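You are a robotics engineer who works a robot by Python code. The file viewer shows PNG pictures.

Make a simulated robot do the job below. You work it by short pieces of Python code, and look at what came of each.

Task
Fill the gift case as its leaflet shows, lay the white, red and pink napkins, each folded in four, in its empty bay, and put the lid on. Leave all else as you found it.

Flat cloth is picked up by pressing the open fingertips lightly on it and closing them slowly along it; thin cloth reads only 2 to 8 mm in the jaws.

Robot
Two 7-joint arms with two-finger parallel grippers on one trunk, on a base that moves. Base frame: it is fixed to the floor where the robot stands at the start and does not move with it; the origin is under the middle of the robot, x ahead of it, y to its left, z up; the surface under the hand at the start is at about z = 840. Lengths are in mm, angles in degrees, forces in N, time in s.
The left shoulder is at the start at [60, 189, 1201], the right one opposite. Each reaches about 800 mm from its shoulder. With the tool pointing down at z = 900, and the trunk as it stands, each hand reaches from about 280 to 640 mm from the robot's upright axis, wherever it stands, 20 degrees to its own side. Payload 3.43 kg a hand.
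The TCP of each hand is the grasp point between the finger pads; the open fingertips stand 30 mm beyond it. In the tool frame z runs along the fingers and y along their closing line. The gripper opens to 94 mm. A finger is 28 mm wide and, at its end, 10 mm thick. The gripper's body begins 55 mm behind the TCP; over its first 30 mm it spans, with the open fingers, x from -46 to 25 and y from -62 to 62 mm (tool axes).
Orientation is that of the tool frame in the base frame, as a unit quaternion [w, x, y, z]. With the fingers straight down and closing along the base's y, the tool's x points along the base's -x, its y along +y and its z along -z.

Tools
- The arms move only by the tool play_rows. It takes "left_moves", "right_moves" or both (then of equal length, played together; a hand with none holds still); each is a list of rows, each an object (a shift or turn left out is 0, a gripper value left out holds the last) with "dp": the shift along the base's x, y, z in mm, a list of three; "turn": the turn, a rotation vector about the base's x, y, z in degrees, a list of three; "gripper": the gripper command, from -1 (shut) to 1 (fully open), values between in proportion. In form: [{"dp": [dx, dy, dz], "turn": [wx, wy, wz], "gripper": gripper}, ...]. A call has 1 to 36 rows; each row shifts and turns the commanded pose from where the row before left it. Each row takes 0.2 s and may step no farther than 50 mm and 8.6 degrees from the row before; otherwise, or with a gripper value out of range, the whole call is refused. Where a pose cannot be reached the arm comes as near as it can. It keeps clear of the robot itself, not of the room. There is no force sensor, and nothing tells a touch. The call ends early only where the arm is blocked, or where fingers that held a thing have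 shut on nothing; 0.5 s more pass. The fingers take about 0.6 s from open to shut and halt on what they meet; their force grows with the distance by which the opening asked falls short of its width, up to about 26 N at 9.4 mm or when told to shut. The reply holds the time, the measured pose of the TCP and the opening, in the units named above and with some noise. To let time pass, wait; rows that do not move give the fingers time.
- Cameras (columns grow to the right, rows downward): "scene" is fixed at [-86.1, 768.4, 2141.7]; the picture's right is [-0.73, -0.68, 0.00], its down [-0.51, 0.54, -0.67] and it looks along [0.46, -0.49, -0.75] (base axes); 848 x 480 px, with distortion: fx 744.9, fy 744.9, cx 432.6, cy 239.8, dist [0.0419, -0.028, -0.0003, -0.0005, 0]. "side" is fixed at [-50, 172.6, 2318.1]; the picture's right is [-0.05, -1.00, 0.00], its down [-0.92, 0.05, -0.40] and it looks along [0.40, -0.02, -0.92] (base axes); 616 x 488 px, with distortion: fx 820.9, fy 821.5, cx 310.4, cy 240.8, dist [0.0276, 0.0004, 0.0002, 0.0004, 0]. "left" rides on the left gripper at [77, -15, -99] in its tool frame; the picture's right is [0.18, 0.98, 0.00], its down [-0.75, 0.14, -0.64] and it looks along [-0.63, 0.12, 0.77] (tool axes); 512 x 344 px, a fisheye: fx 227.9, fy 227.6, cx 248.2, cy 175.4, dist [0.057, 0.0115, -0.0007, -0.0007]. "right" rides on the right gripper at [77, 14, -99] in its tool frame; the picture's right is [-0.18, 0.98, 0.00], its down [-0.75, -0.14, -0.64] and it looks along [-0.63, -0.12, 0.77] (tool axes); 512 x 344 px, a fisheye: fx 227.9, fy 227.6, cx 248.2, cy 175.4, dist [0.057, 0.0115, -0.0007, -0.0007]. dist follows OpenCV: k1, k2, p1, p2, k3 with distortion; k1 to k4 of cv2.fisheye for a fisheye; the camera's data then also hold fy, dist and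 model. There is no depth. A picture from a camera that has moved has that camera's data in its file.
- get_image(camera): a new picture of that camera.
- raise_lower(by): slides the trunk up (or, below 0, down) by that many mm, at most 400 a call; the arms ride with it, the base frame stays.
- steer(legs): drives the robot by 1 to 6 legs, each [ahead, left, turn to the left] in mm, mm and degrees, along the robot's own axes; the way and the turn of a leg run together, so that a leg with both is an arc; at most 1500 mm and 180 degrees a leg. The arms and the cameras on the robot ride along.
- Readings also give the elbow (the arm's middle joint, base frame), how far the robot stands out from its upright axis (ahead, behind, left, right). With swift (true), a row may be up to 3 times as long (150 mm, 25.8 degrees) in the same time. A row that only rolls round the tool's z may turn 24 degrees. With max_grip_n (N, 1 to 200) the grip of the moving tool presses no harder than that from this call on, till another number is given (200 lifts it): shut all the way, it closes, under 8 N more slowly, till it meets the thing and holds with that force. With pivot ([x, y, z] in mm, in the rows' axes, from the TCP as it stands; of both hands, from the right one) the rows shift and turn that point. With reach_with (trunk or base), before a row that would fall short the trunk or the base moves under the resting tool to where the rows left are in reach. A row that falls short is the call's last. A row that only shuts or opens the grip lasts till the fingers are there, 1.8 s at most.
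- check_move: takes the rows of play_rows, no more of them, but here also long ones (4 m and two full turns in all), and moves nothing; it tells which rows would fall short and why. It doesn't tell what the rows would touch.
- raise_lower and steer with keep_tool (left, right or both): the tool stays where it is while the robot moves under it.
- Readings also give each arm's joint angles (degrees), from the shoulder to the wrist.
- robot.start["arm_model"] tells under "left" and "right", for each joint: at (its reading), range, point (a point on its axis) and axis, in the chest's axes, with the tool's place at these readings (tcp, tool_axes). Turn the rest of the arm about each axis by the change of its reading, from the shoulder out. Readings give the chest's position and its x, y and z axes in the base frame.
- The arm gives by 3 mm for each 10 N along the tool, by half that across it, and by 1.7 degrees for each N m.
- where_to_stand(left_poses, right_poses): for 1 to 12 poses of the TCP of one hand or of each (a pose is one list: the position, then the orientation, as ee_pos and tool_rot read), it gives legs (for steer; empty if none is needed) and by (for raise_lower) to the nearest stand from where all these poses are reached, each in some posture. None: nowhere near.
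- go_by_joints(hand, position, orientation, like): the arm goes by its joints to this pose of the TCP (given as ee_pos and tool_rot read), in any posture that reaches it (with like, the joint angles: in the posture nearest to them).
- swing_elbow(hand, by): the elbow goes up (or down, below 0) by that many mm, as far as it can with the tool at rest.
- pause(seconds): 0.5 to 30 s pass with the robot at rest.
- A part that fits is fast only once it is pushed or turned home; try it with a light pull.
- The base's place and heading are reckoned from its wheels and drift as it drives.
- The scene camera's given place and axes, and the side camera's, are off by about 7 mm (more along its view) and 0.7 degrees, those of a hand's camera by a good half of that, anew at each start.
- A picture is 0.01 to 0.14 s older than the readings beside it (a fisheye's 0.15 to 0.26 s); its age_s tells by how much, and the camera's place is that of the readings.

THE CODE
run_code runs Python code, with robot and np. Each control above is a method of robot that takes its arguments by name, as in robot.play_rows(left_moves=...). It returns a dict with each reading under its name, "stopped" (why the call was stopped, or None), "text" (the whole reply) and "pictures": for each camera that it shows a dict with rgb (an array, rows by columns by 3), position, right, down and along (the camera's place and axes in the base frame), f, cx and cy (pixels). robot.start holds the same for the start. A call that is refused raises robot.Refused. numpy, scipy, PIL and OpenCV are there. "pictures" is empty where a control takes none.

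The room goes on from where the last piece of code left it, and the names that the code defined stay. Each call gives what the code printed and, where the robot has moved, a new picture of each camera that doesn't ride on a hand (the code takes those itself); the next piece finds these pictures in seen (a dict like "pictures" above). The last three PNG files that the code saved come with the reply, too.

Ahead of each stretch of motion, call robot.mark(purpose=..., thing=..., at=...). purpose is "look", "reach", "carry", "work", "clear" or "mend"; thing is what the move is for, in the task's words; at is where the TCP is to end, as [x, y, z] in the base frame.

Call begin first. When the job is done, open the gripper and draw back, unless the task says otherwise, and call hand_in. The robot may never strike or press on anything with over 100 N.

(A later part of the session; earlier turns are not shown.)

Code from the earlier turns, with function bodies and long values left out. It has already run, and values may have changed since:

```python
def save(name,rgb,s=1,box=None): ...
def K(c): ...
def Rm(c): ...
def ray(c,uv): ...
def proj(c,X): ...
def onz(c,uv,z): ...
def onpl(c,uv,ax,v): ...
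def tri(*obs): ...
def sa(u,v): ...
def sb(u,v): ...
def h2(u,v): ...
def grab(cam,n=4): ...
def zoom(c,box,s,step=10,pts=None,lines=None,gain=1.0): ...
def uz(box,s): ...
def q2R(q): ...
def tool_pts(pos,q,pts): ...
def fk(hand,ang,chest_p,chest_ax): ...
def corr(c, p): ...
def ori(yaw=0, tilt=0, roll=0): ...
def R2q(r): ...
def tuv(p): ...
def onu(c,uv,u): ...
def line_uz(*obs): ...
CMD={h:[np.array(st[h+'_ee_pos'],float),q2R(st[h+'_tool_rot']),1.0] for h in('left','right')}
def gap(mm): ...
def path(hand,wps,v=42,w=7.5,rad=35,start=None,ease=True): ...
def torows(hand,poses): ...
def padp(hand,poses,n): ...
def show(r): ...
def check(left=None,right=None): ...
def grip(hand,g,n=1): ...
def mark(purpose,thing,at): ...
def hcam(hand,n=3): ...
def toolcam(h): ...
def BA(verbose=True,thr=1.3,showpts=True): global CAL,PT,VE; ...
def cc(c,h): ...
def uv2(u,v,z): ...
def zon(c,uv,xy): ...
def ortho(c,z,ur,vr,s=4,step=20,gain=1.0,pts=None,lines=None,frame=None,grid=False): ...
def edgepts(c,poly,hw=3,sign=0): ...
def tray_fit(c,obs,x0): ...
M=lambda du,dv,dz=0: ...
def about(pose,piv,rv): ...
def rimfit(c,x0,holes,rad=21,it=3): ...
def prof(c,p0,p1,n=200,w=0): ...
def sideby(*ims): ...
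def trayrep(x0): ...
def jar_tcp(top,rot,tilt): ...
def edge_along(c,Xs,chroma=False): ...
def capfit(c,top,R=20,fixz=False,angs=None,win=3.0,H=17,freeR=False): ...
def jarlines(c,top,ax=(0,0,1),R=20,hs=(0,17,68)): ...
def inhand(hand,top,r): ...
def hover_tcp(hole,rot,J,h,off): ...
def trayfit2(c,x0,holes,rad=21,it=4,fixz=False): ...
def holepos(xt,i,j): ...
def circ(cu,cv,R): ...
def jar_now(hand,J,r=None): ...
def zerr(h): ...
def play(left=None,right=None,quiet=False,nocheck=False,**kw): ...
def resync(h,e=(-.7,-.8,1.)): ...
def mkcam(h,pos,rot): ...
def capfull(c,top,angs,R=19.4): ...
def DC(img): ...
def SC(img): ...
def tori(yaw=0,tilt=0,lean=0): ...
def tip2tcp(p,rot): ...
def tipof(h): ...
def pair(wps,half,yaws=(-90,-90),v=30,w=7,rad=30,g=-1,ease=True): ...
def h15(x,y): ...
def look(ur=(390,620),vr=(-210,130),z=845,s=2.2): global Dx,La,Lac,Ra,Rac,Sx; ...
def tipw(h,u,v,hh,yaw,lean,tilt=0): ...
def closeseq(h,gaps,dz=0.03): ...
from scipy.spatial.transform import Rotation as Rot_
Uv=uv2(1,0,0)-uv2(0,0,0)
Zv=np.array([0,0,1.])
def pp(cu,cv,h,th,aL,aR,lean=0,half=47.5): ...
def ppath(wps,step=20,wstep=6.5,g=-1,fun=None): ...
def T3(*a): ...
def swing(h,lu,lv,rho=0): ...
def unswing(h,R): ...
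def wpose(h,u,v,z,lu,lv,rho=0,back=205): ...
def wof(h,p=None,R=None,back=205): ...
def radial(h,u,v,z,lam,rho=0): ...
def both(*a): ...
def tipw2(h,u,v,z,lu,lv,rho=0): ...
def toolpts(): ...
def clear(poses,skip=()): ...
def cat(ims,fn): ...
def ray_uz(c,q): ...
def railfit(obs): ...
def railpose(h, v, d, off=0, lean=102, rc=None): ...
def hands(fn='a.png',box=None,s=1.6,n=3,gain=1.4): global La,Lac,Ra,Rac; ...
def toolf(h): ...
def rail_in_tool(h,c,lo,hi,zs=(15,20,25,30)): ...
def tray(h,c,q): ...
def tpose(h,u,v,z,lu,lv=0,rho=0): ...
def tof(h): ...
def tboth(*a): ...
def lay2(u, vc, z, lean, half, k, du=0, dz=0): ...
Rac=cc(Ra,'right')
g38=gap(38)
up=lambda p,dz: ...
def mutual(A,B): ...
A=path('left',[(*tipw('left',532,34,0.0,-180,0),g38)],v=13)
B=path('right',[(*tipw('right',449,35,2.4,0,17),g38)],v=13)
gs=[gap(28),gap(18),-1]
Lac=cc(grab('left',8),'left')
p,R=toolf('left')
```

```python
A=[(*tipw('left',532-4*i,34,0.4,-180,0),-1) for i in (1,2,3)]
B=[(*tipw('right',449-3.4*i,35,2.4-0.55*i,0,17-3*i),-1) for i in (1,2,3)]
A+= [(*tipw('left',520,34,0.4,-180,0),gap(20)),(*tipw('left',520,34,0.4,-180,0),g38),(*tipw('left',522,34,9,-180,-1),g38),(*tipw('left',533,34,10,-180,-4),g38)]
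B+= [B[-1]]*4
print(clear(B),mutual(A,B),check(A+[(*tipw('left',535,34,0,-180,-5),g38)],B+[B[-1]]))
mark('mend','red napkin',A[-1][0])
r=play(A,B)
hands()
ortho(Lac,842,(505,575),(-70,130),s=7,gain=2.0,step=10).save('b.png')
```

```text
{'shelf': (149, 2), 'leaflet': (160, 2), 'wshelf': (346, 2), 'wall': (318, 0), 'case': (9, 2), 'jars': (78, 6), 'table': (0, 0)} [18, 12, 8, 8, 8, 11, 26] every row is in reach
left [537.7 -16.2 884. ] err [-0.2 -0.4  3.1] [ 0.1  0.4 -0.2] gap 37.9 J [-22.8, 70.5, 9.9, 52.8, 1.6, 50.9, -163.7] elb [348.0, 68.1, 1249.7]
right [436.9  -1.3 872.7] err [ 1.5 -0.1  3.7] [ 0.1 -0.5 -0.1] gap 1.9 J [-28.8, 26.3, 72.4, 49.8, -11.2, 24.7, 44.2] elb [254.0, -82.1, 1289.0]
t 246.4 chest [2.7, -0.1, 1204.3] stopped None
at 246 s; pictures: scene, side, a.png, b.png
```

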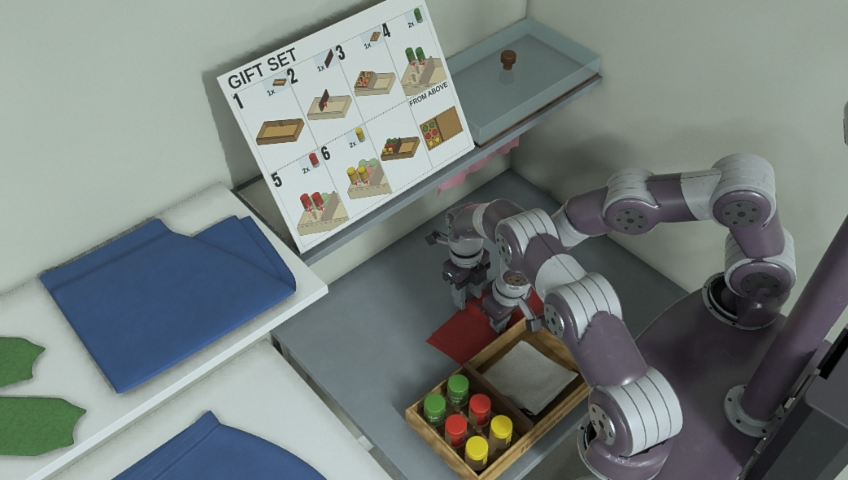

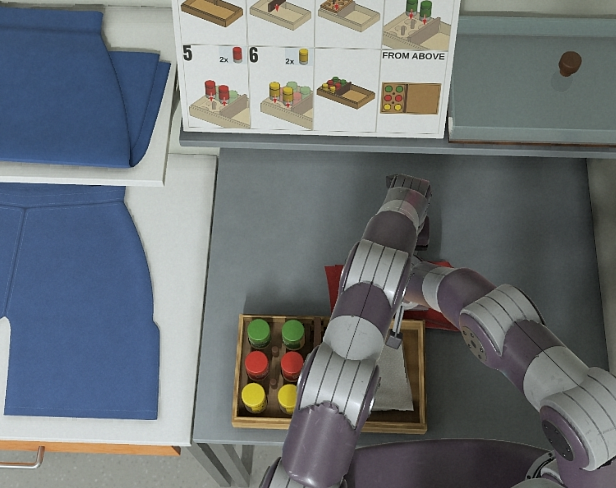

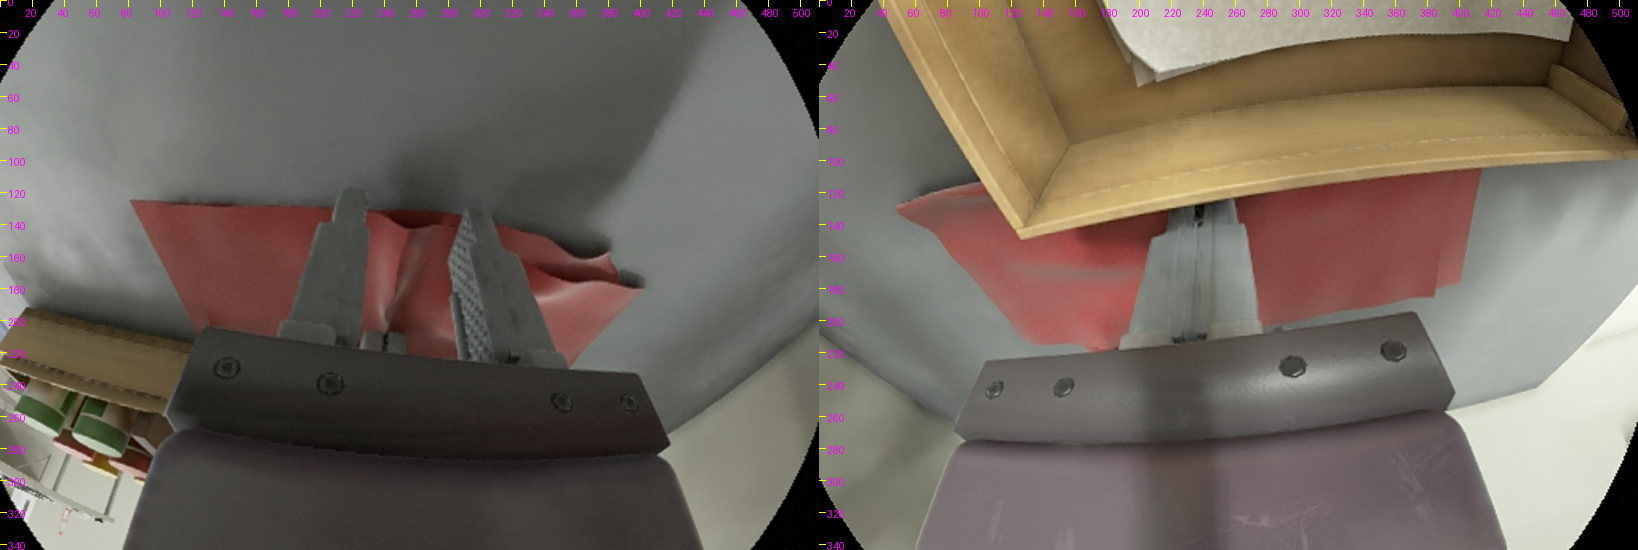

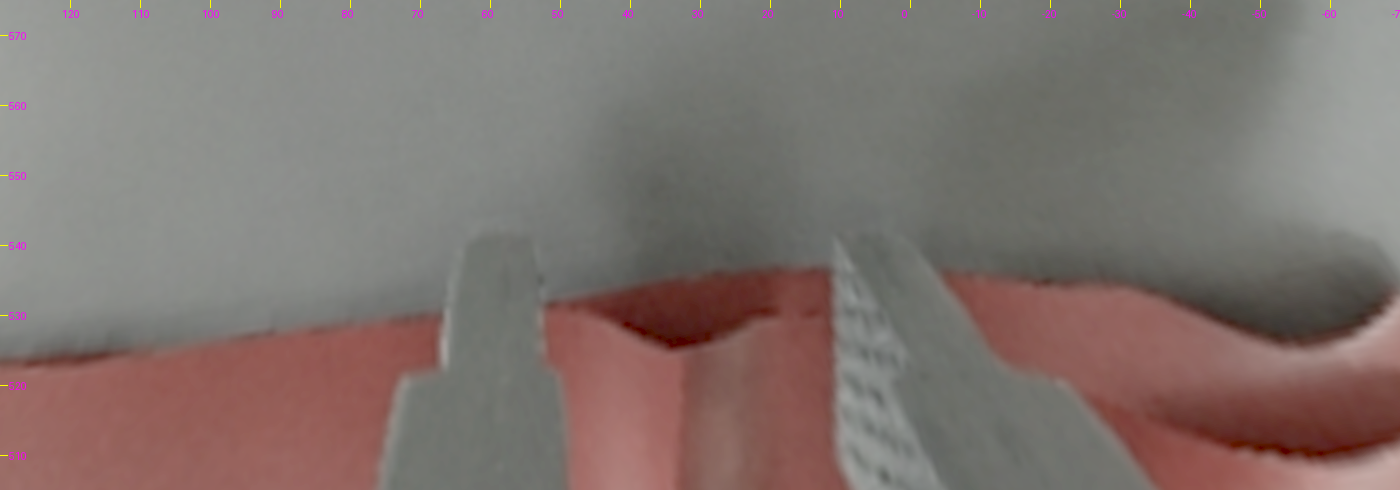

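```python
A=[(*tipw('left',526,33,7,-180,-7),g38),(*tipw('left',524,33,2,-180,-8),g38),(*tipw('left',524,33,-0.5,-180,-8),g38)]
print(mutual(A,[CMD['right']]))
mark('mend','red napkin',A[-1][0])
r=play(A,None)
hands()
ortho(Lac,842,(505,575),(-70,130),s=7,gain=2.0,step=10).save('b.png')
```

```text
[23, 22, 22]
left [530.7 -17.2 875.6] err [-0.3 -1.1  5.4] [ 0.3  0.1 -0.2] gap 37.8 J [-22.9, 76.0, 5.0, 50.8, 2.6, 56.1, -164.3] elb [351.1, 65.9, 1234.0]
right [436.3  -1.4 872.7] err [ 0.9 -0.2  3.7] [ 0.1 -0.6 -0.1] gap 1.9 J [-28.8, 26.4, 72.4, 49.7, -11.3, 24.7, 44.2] elb [255.2, -82.0, 1289.1]
t 247.3 chest [1.5, 0.2, 1204.6] stopped None
at 247 s; pictures: scene, side, a.png, b.png
```

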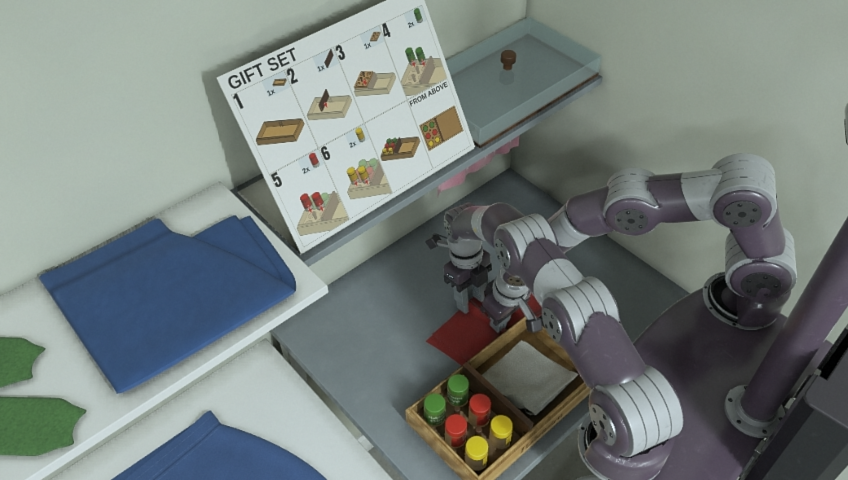

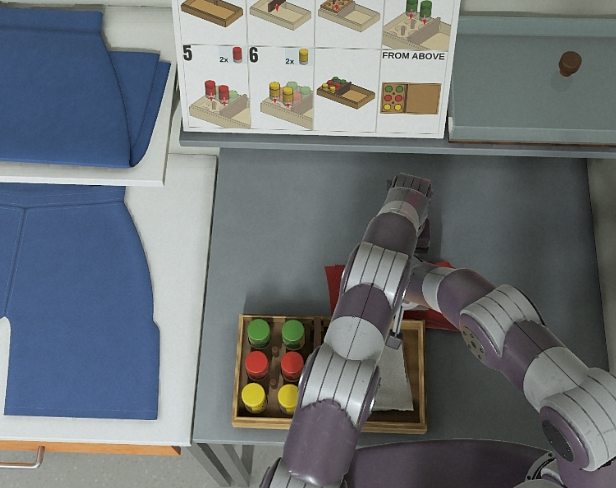

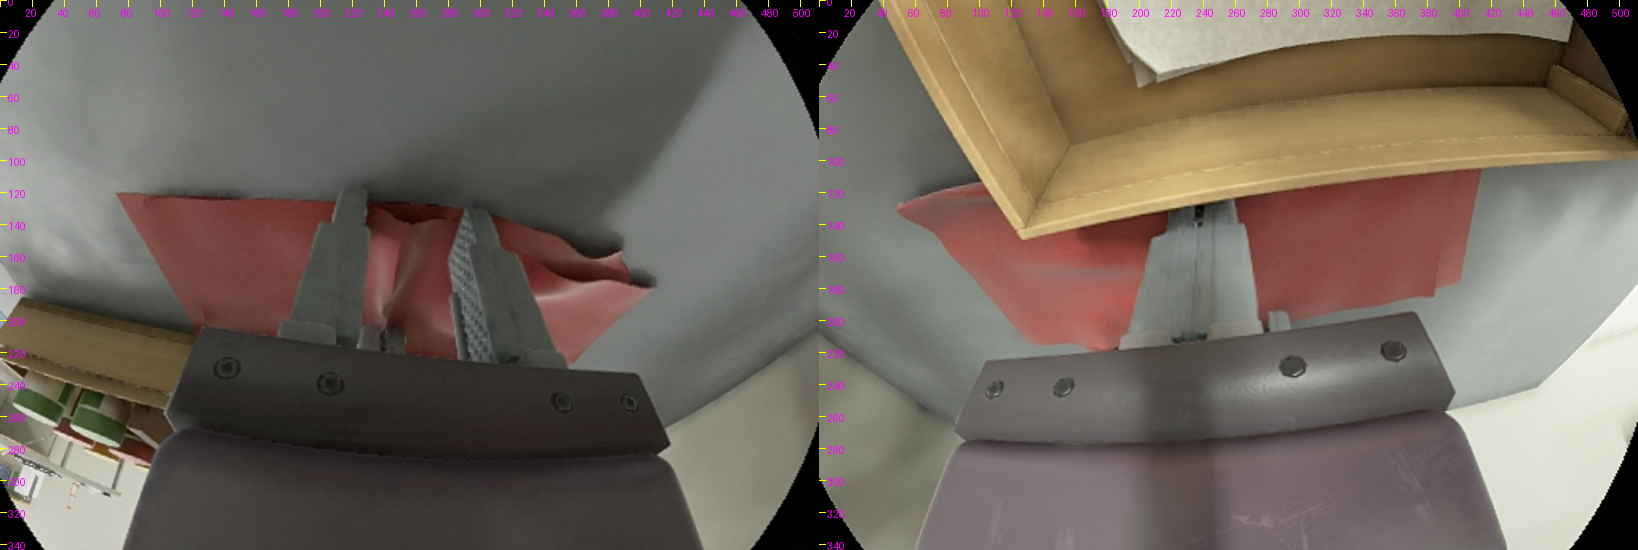

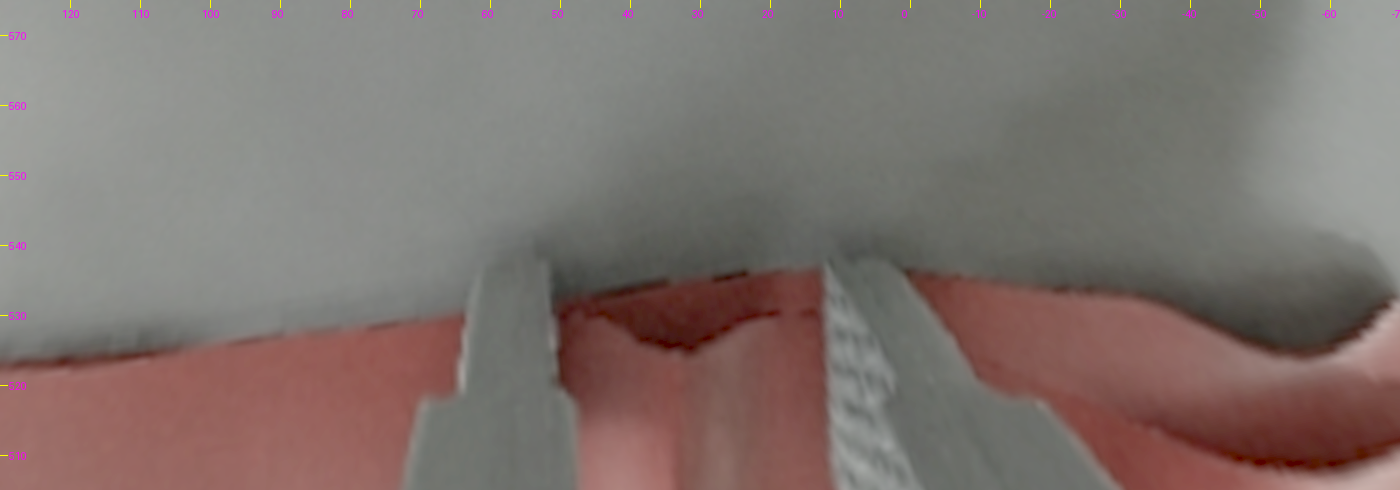

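```python
seq=[(34,1.5),(30,3.2),(26,5),(22,6.8),(18,8.6),(14,10.4),(None,12.4),(None,14.4)]
A=[(*tipw('left',524,33+dv,-0.5,-180,-7.7),gap(g) if g else -1) for g,dv in seq]
mark('mend','red napkin',A[-1][0])
r=play(A,None,max_grip_n=200)
hands()
cat([zoom(Lac,(200,90,330,200),6,gain=2.0),ortho(Lac,842,(490,575),(-80,180),s=3.5,gain=2.0,step=20)],'b.png')
```

```text
left [531.7  -3.2 875.3] err [-0.4 -1.4  5.1] [-0.2  0.2 -0.1] gap 1.9 J [-21.3, 73.9, 6.4, 53.4, 2.8, 53.8, -165.9] elb [352.9, 75.0, 1241.1]
right [436.5  -1.6 872.6] err [ 1.1 -0.4  3.6] [ 0.1 -0.5 -0.1] gap 1.9 J [-28.8, 26.4, 72.3, 49.7, -11.2, 24.7, 44.1] elb [255.2, -82.0, 1289.1]
t 249.5 chest [1.6, -0.1, 1204.5] stopped None
at 250 s; pictures: scene, side, a.png, b.png
```

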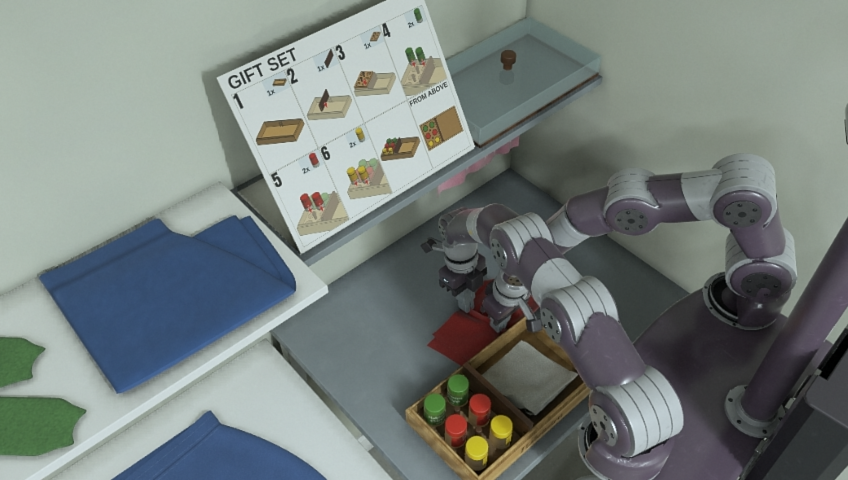

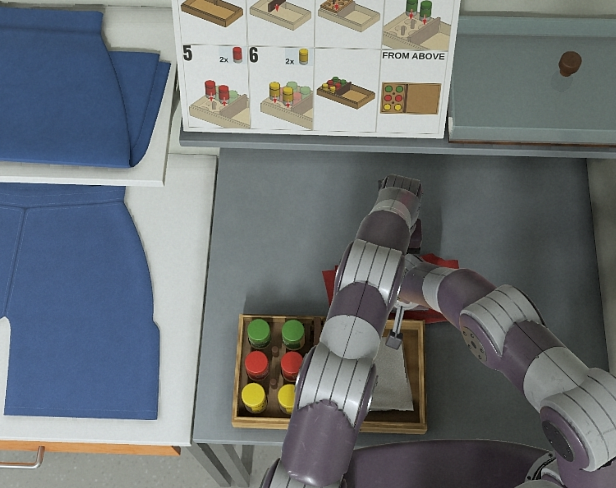

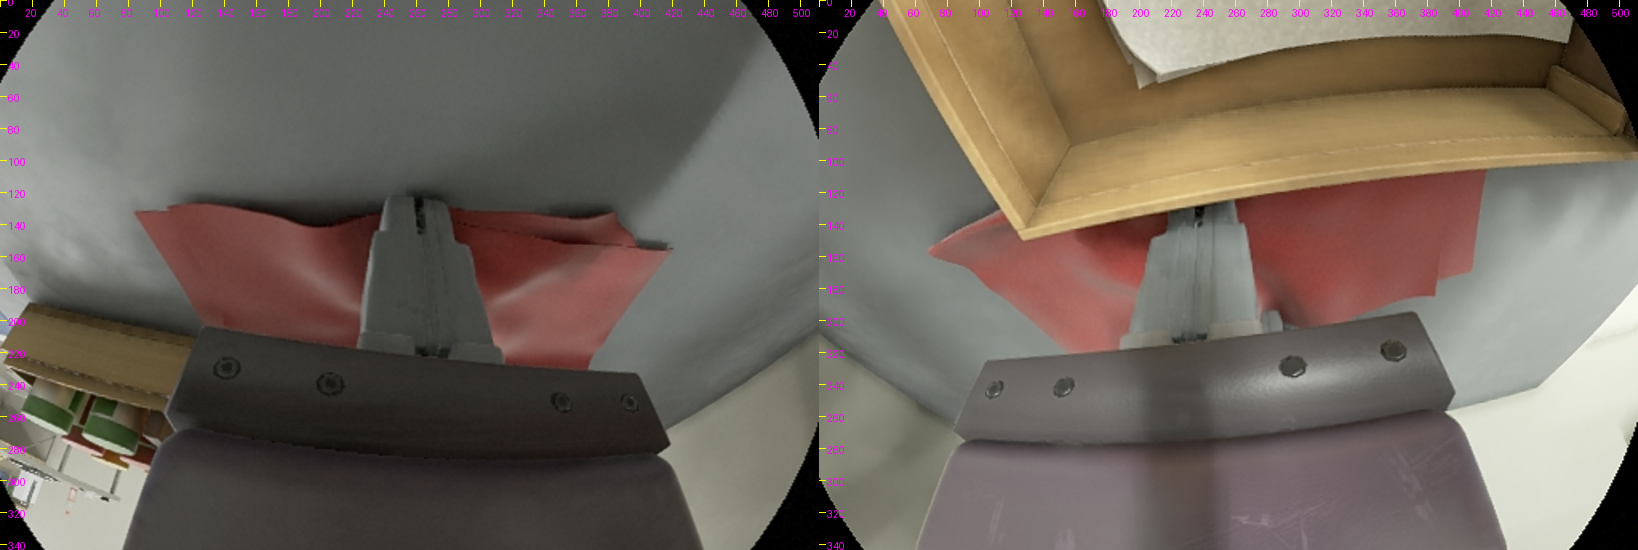

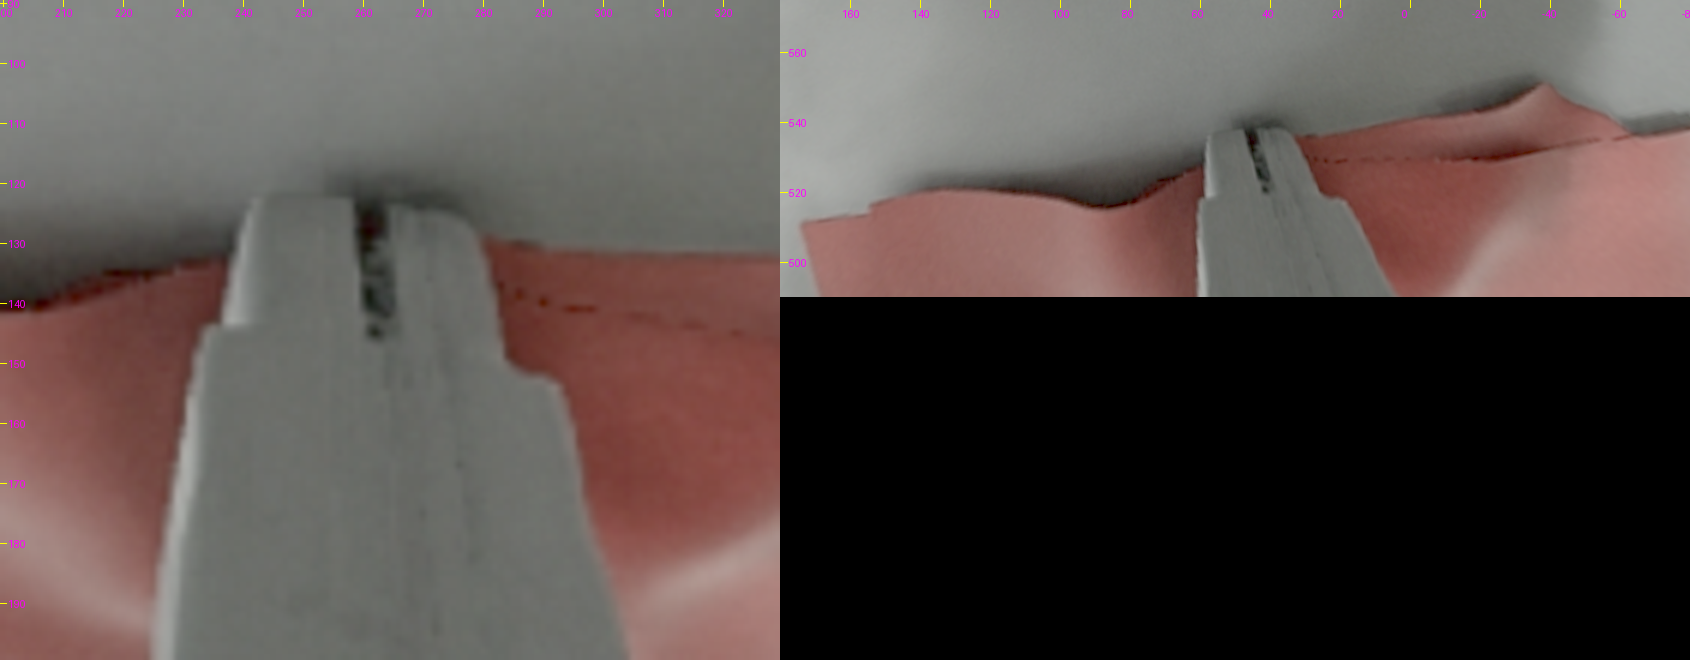

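```python
A=path('left',[(*tipw('left',524,44,10,-180,-5),-1),(*tipw('left',524,37,26,-180,-2),-1)],v=9)
B=path('right',[(*tipw('right',439,35,10,0,10),-1),(*tipw('right',440,35,26,0,12),-1)],v=9)
print(len(A),len(B),mutual(A,B))
mark('work','red napkin',A[-1][0])
r=play(A,B)
hands()
Sx=SC(grab('scene',4))
cat([zoom(Lac,(150,70,380,220),4,gain=2.0),zoom(Sx,(415,260,555,380),5.5,gain=1.8)],'b.png')
```

```text
5 4 [22, 21, 21, 19, 17]
left [527.5 -12.6 899.8] err [-0.7 -0.8  2.8] [ 0.4  0.4 -0.4] gap 1.9 J [-23.2, 64.7, 10.3, 62.1, 0.6, 45.1, -162.9] elb [340.8, 68.0, 1279.9]
right [434.7  -1.5 896. ] err [ 0.2 -0.4  2.2] [-0.  -0.1 -0. ] gap 1.8 J [-30.1, 19.1, 75.7, 52.7, -17.6, 23.6, 50.9] elb [238.9, -85.0, 1307.1]
t 250.9 chest [2.3, 0.0, 1204.3] stopped None
at 251 s; pictures: scene, side, a.png, b.png
```

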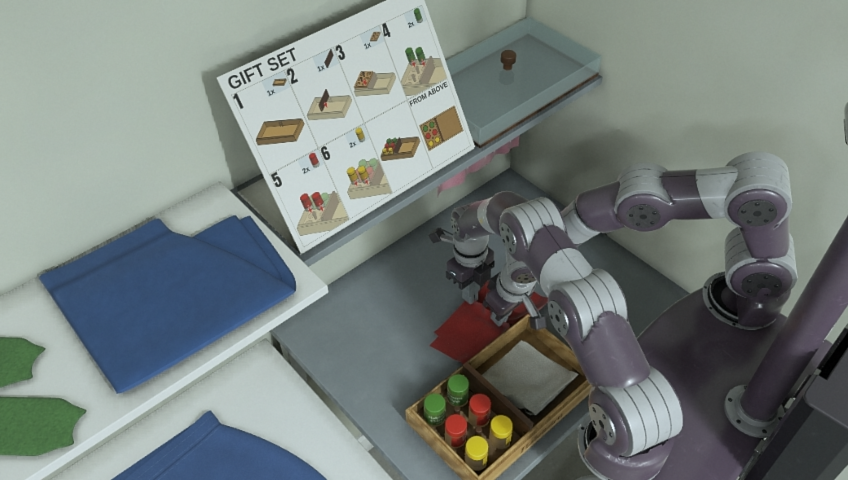

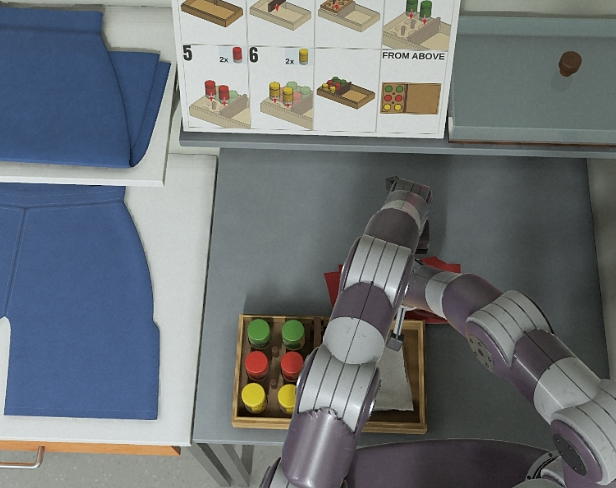

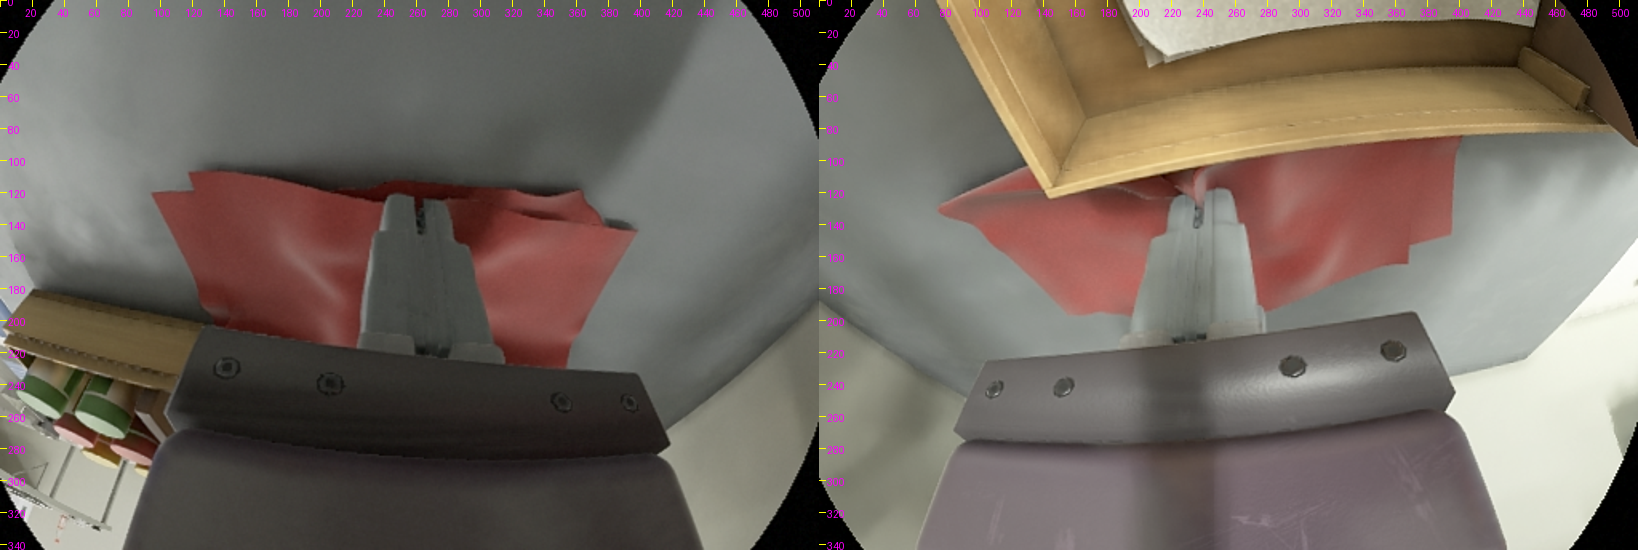

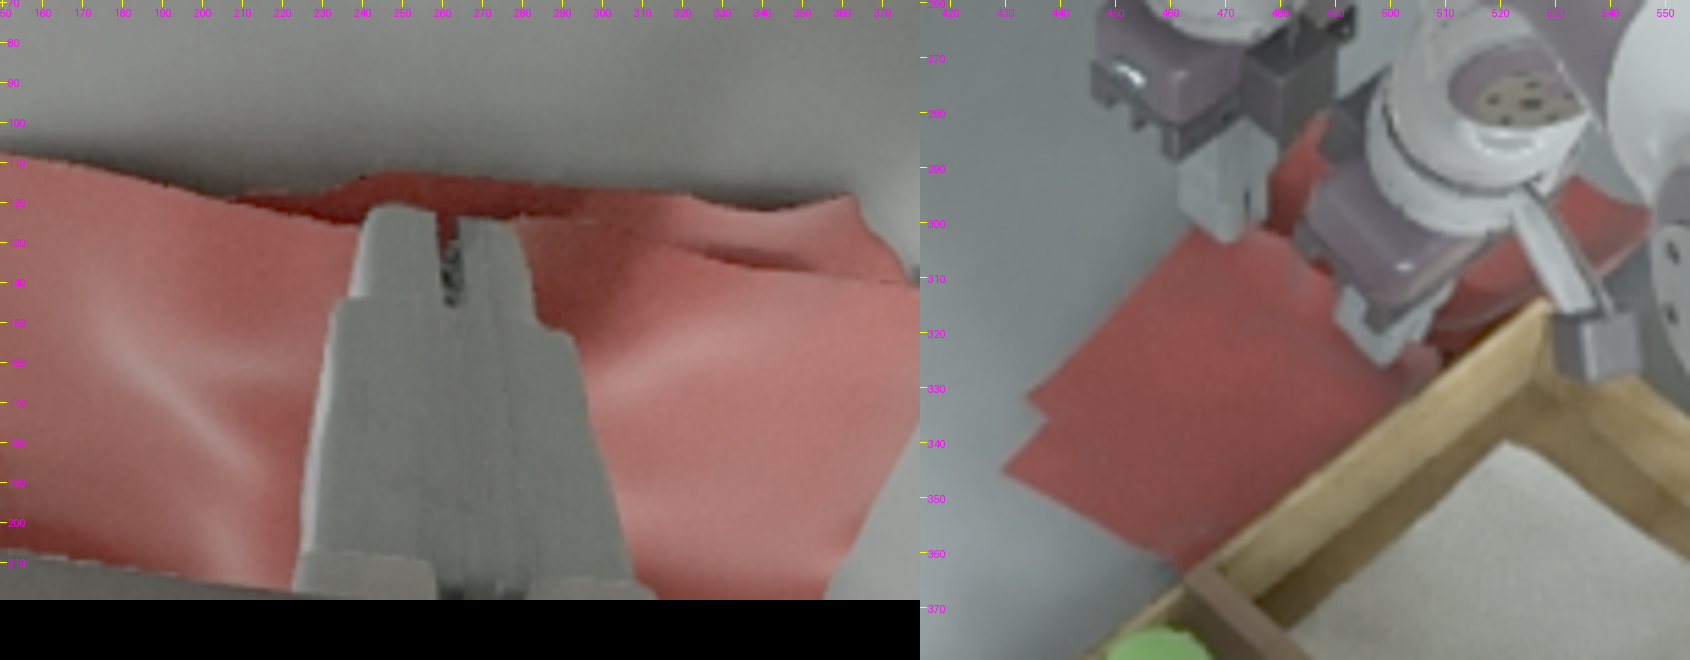

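```python
Lac=cc(grab('left',8),'left')
ortho(Lac,843,(490,570),(-90,190),s=6,gain=2.0,step=10).save('a.png')
Dx=DC(grab('side',6)); Sx=SC(grab('scene',6))
cat([ortho(Dx,843,(390,580),(-120,200),s=2.6,gain=1.6),ortho(Sx,843,(390,580),(-120,200),s=2.6,gain=1.6)],'b.png')
p,R=toolf('left'); print(tuv(p+R.apply([14,0,30])))
zoom(cc(grab('right',6),'right'),(60,80,420,210),4.5,gain=1.7).save('c.png')
```

```text
[539.1  36.3 869.2]
at 251 s; pictures: a.png, b.png, c.png
```

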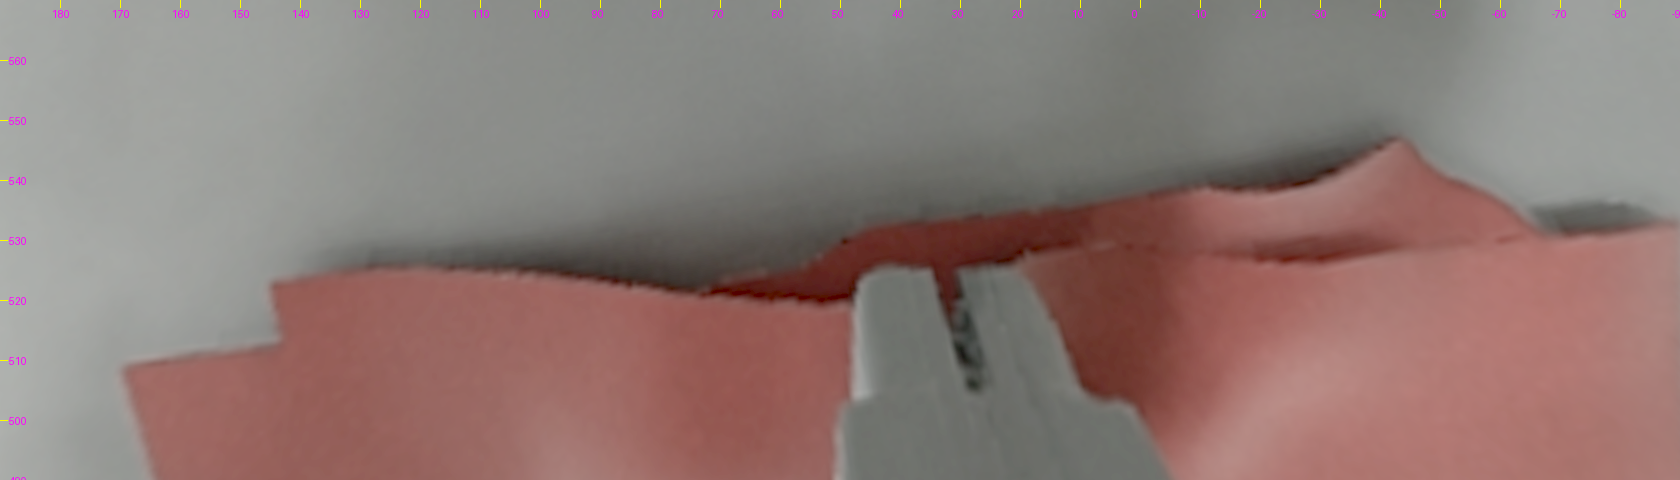

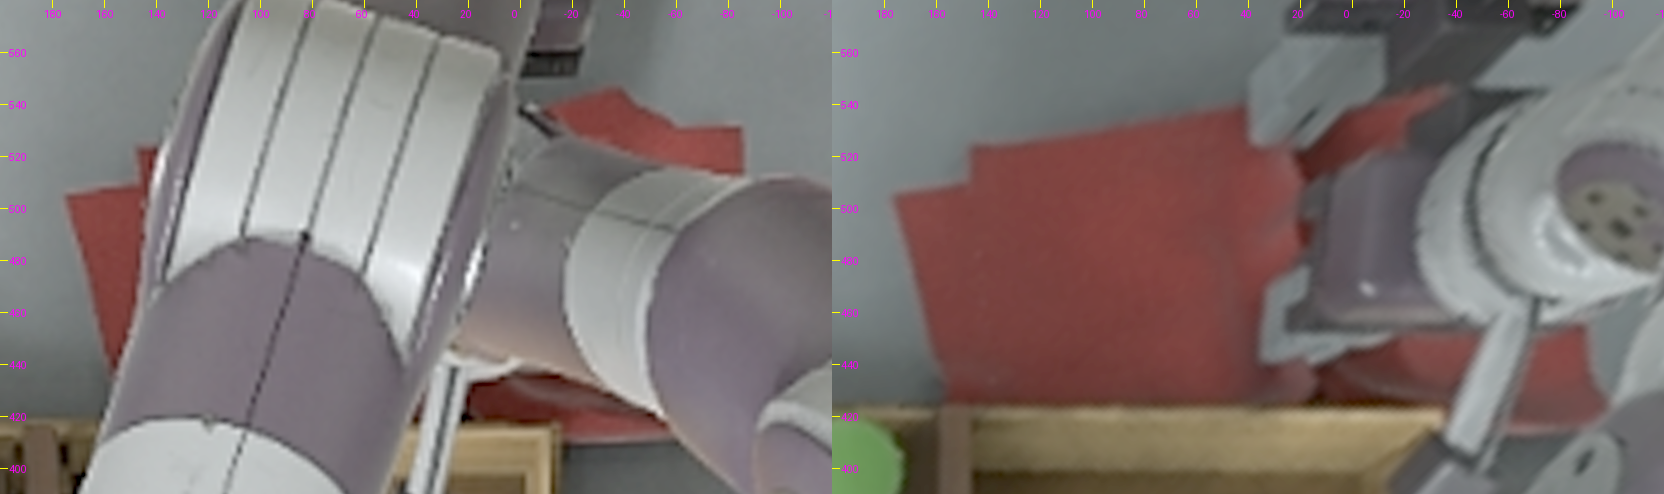

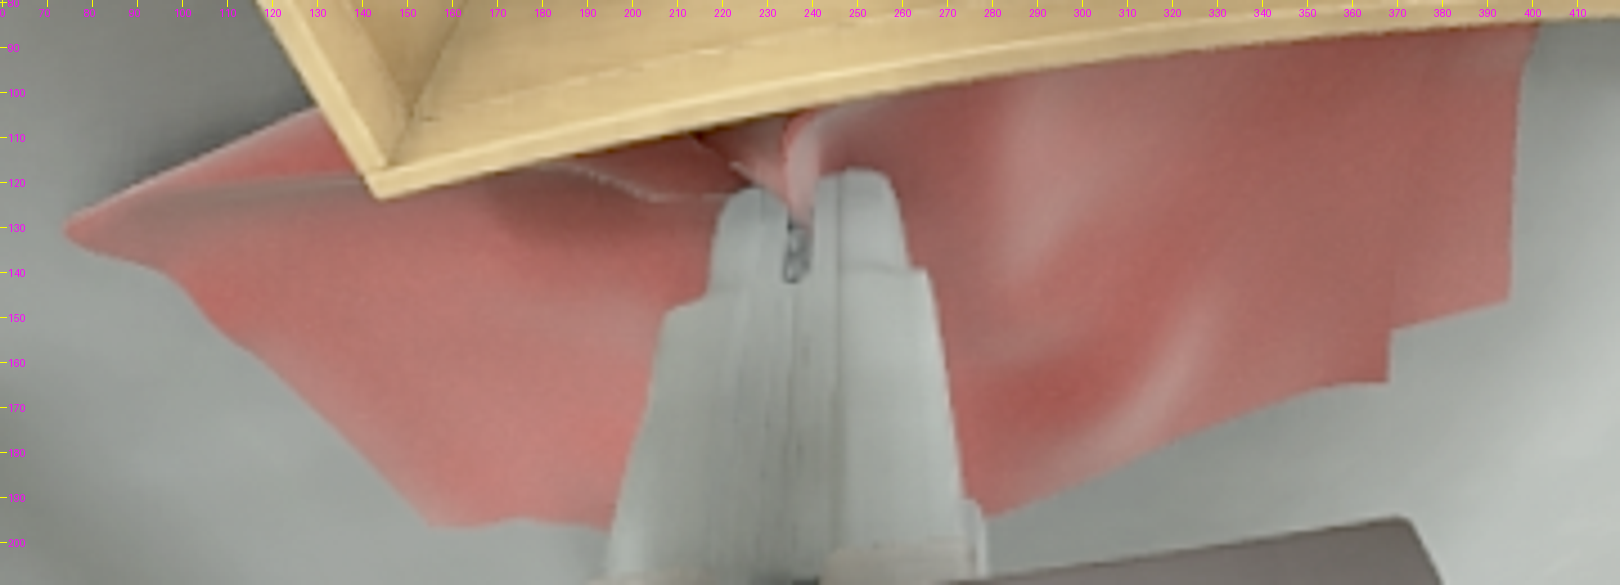

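```python
A=[(*tipw('left',517,38,22,-175,-3),-1),(*tipw('left',510,38,15,-170,-4),-1),(*tipw('left',509,38,8,-169,-5),-1),(*tipw('left',509,38,8,-169,-5),g38),(*tipw('left',512,39,10,-169,-5),g38),(*tipw('left',515,40,8,-169,-5),g38)]
B=[(*tipw('right',436,34,25,0,12),-1),(*tipw('right',432,33,24,0,13),-1),(*tipw('right',432,33,22,0,13),-1)]
B+=[B[-1]]*3
print(clear(B)['case'],mutual(A,B),check(A,B))
mark('mend','red napkin',A[-1][0])
r=play(A,B)
hands(n=6)
ortho(Lac,843,(490,570),(-90,190),s=6,gain=2.0,step=10).save('b.png')
```

```text
(4, 5) [12, 15, 18, 18, 17, 20] every row is in reach
left [520.4  -8.6 881.5] err [-0.7 -0.4  2.6] [ 0.3  0.2 -0.2] gap 37.9 J [-22.8, 67.9, 10.0, 59.9, 1.7, 47.3, -152.8] elb [344.8, 69.3, 1263.8]
right [426.6  -3.2 891.5] err [ 0.7 -0.9  1.8] [ 0.2  0.1 -0.1] gap 1.8 J [-30.7, 17.1, 78.6, 53.2, -20.8, 21.7, 54.9] elb [232.9, -86.0, 1305.9]
t 252.8 chest [2.4, 0.0, 1204.3] stopped None
at 253 s; pictures: scene, side, a.png, b.png
```

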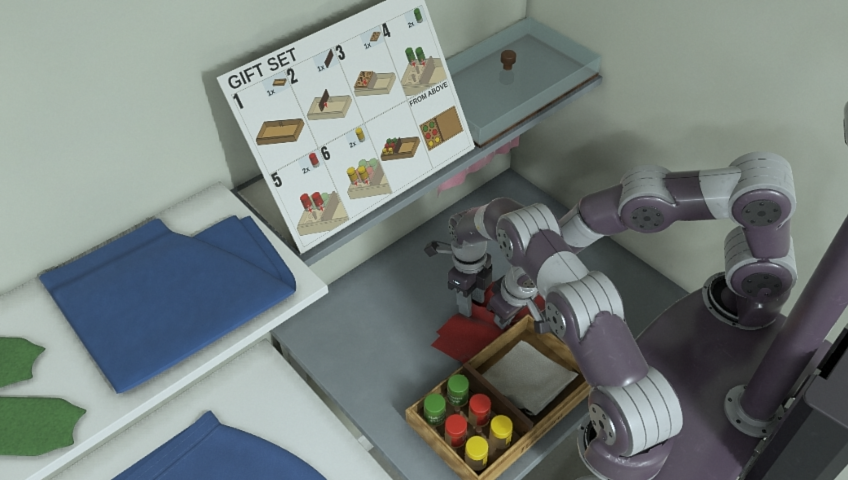

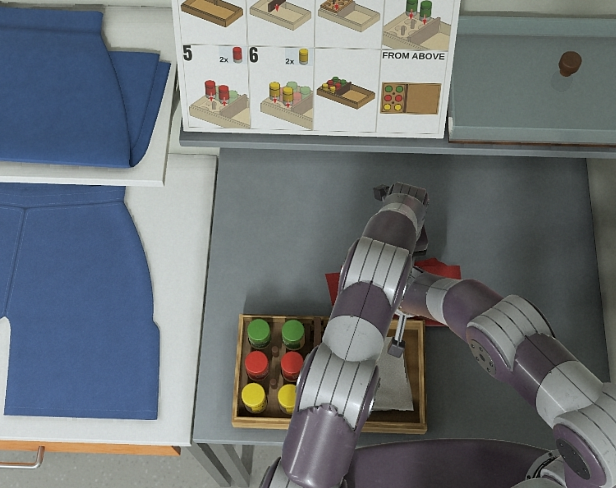

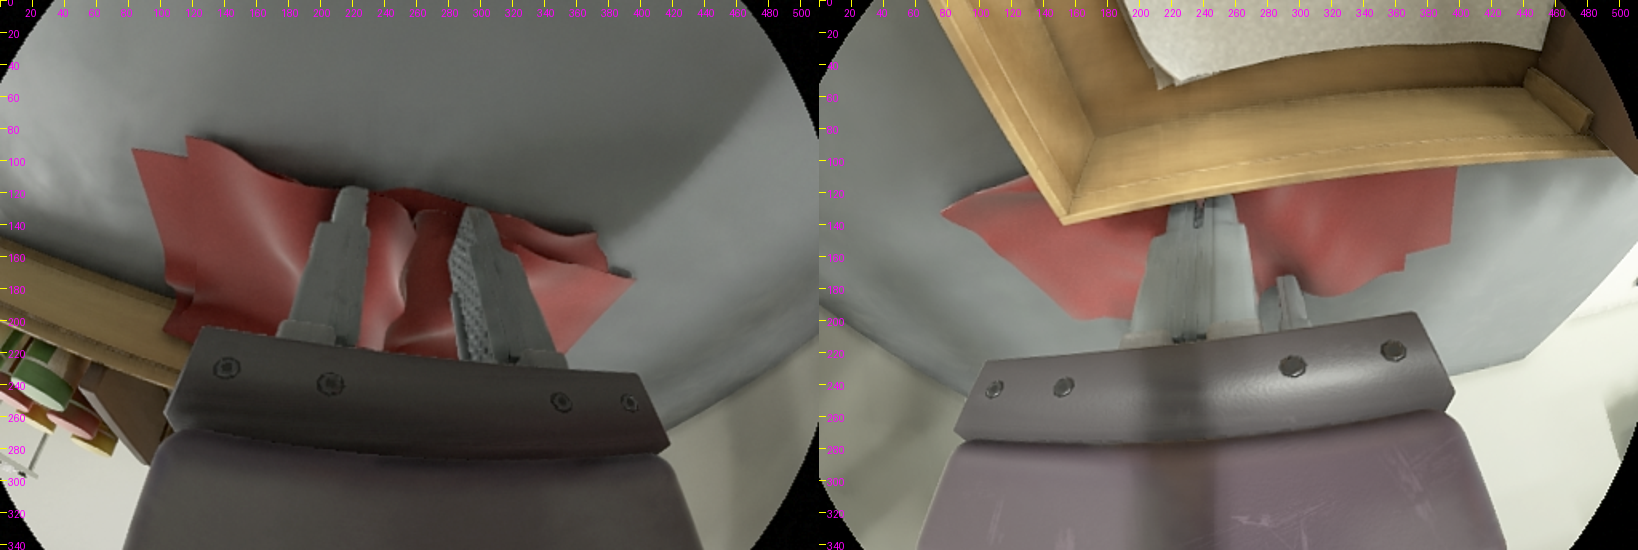

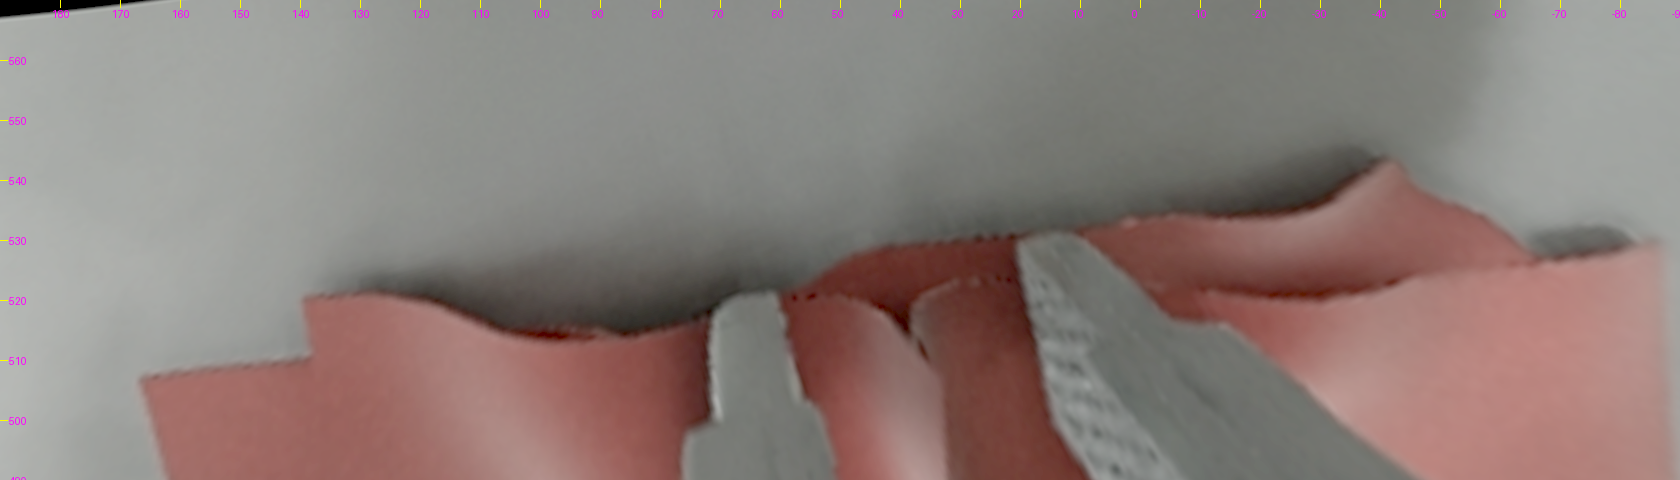

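```python
def far(u,v,h,yaw,lean,roll=0.5):
    p,R=tipw('left',u,v,h,yaw,0); tip=p+30*R.apply([0,0,1])
    R=Rot_.from_rotvec(Uv*np.radians(roll))*Rot_.from_rotvec(Zv*np.radians(yaw+180))*tori(-180,0,lean)
    return tip-30*R.apply([0,0,1]),R
e=np.array([-np.sin(np.radians(11)),np.cos(np.radians(11))])
A=[(*far(512,39.5,5,-169,-7),g38),(*far(511,39,1,-169,-8),g38),(*far(511,39,-0.6,-169,-8),g38)]
A+=[(*far(511+e[0]*dv,39+e[1]*dv,-0.6,-169,-8),gap(g)) for g,dv in ((38,0),(34,1.8),(30,3.6),(26,5.4),(22,7.2))]
mark('mend','red napkin',A[-1][0])
r=play(A,None)
hands(n=6)
cat([zoom(Lac,(190,90,340,200),6,gain=2.0),ortho(Lac,843,(490,570),(-70,180),s=3.2,gain=2.0,step=20)],'b.png')
```

```text
left [518.3  -3.2 875.6] err [ 0.5 -2.   5.5] [-0.1  0.1 -0.2] gap 20.2 J [-21.5, 70.2, 9.1, 57.8, 4.2, 50.3, -156.0] elb [350.2, 75.1, 1254.1]
right [426.3  -3.4 891.5] err [ 0.4 -1.1  1.8] [ 0.2 -0.  -0.1] gap 1.8 J [-30.7, 17.3, 78.5, 53.2, -20.8, 21.7, 54.8] elb [232.9, -86.0, 1305.9]
t 254.6 chest [1.7, -0.2, 1204.3] stopped None
at 255 s; pictures: scene, side, a.png, b.png
```

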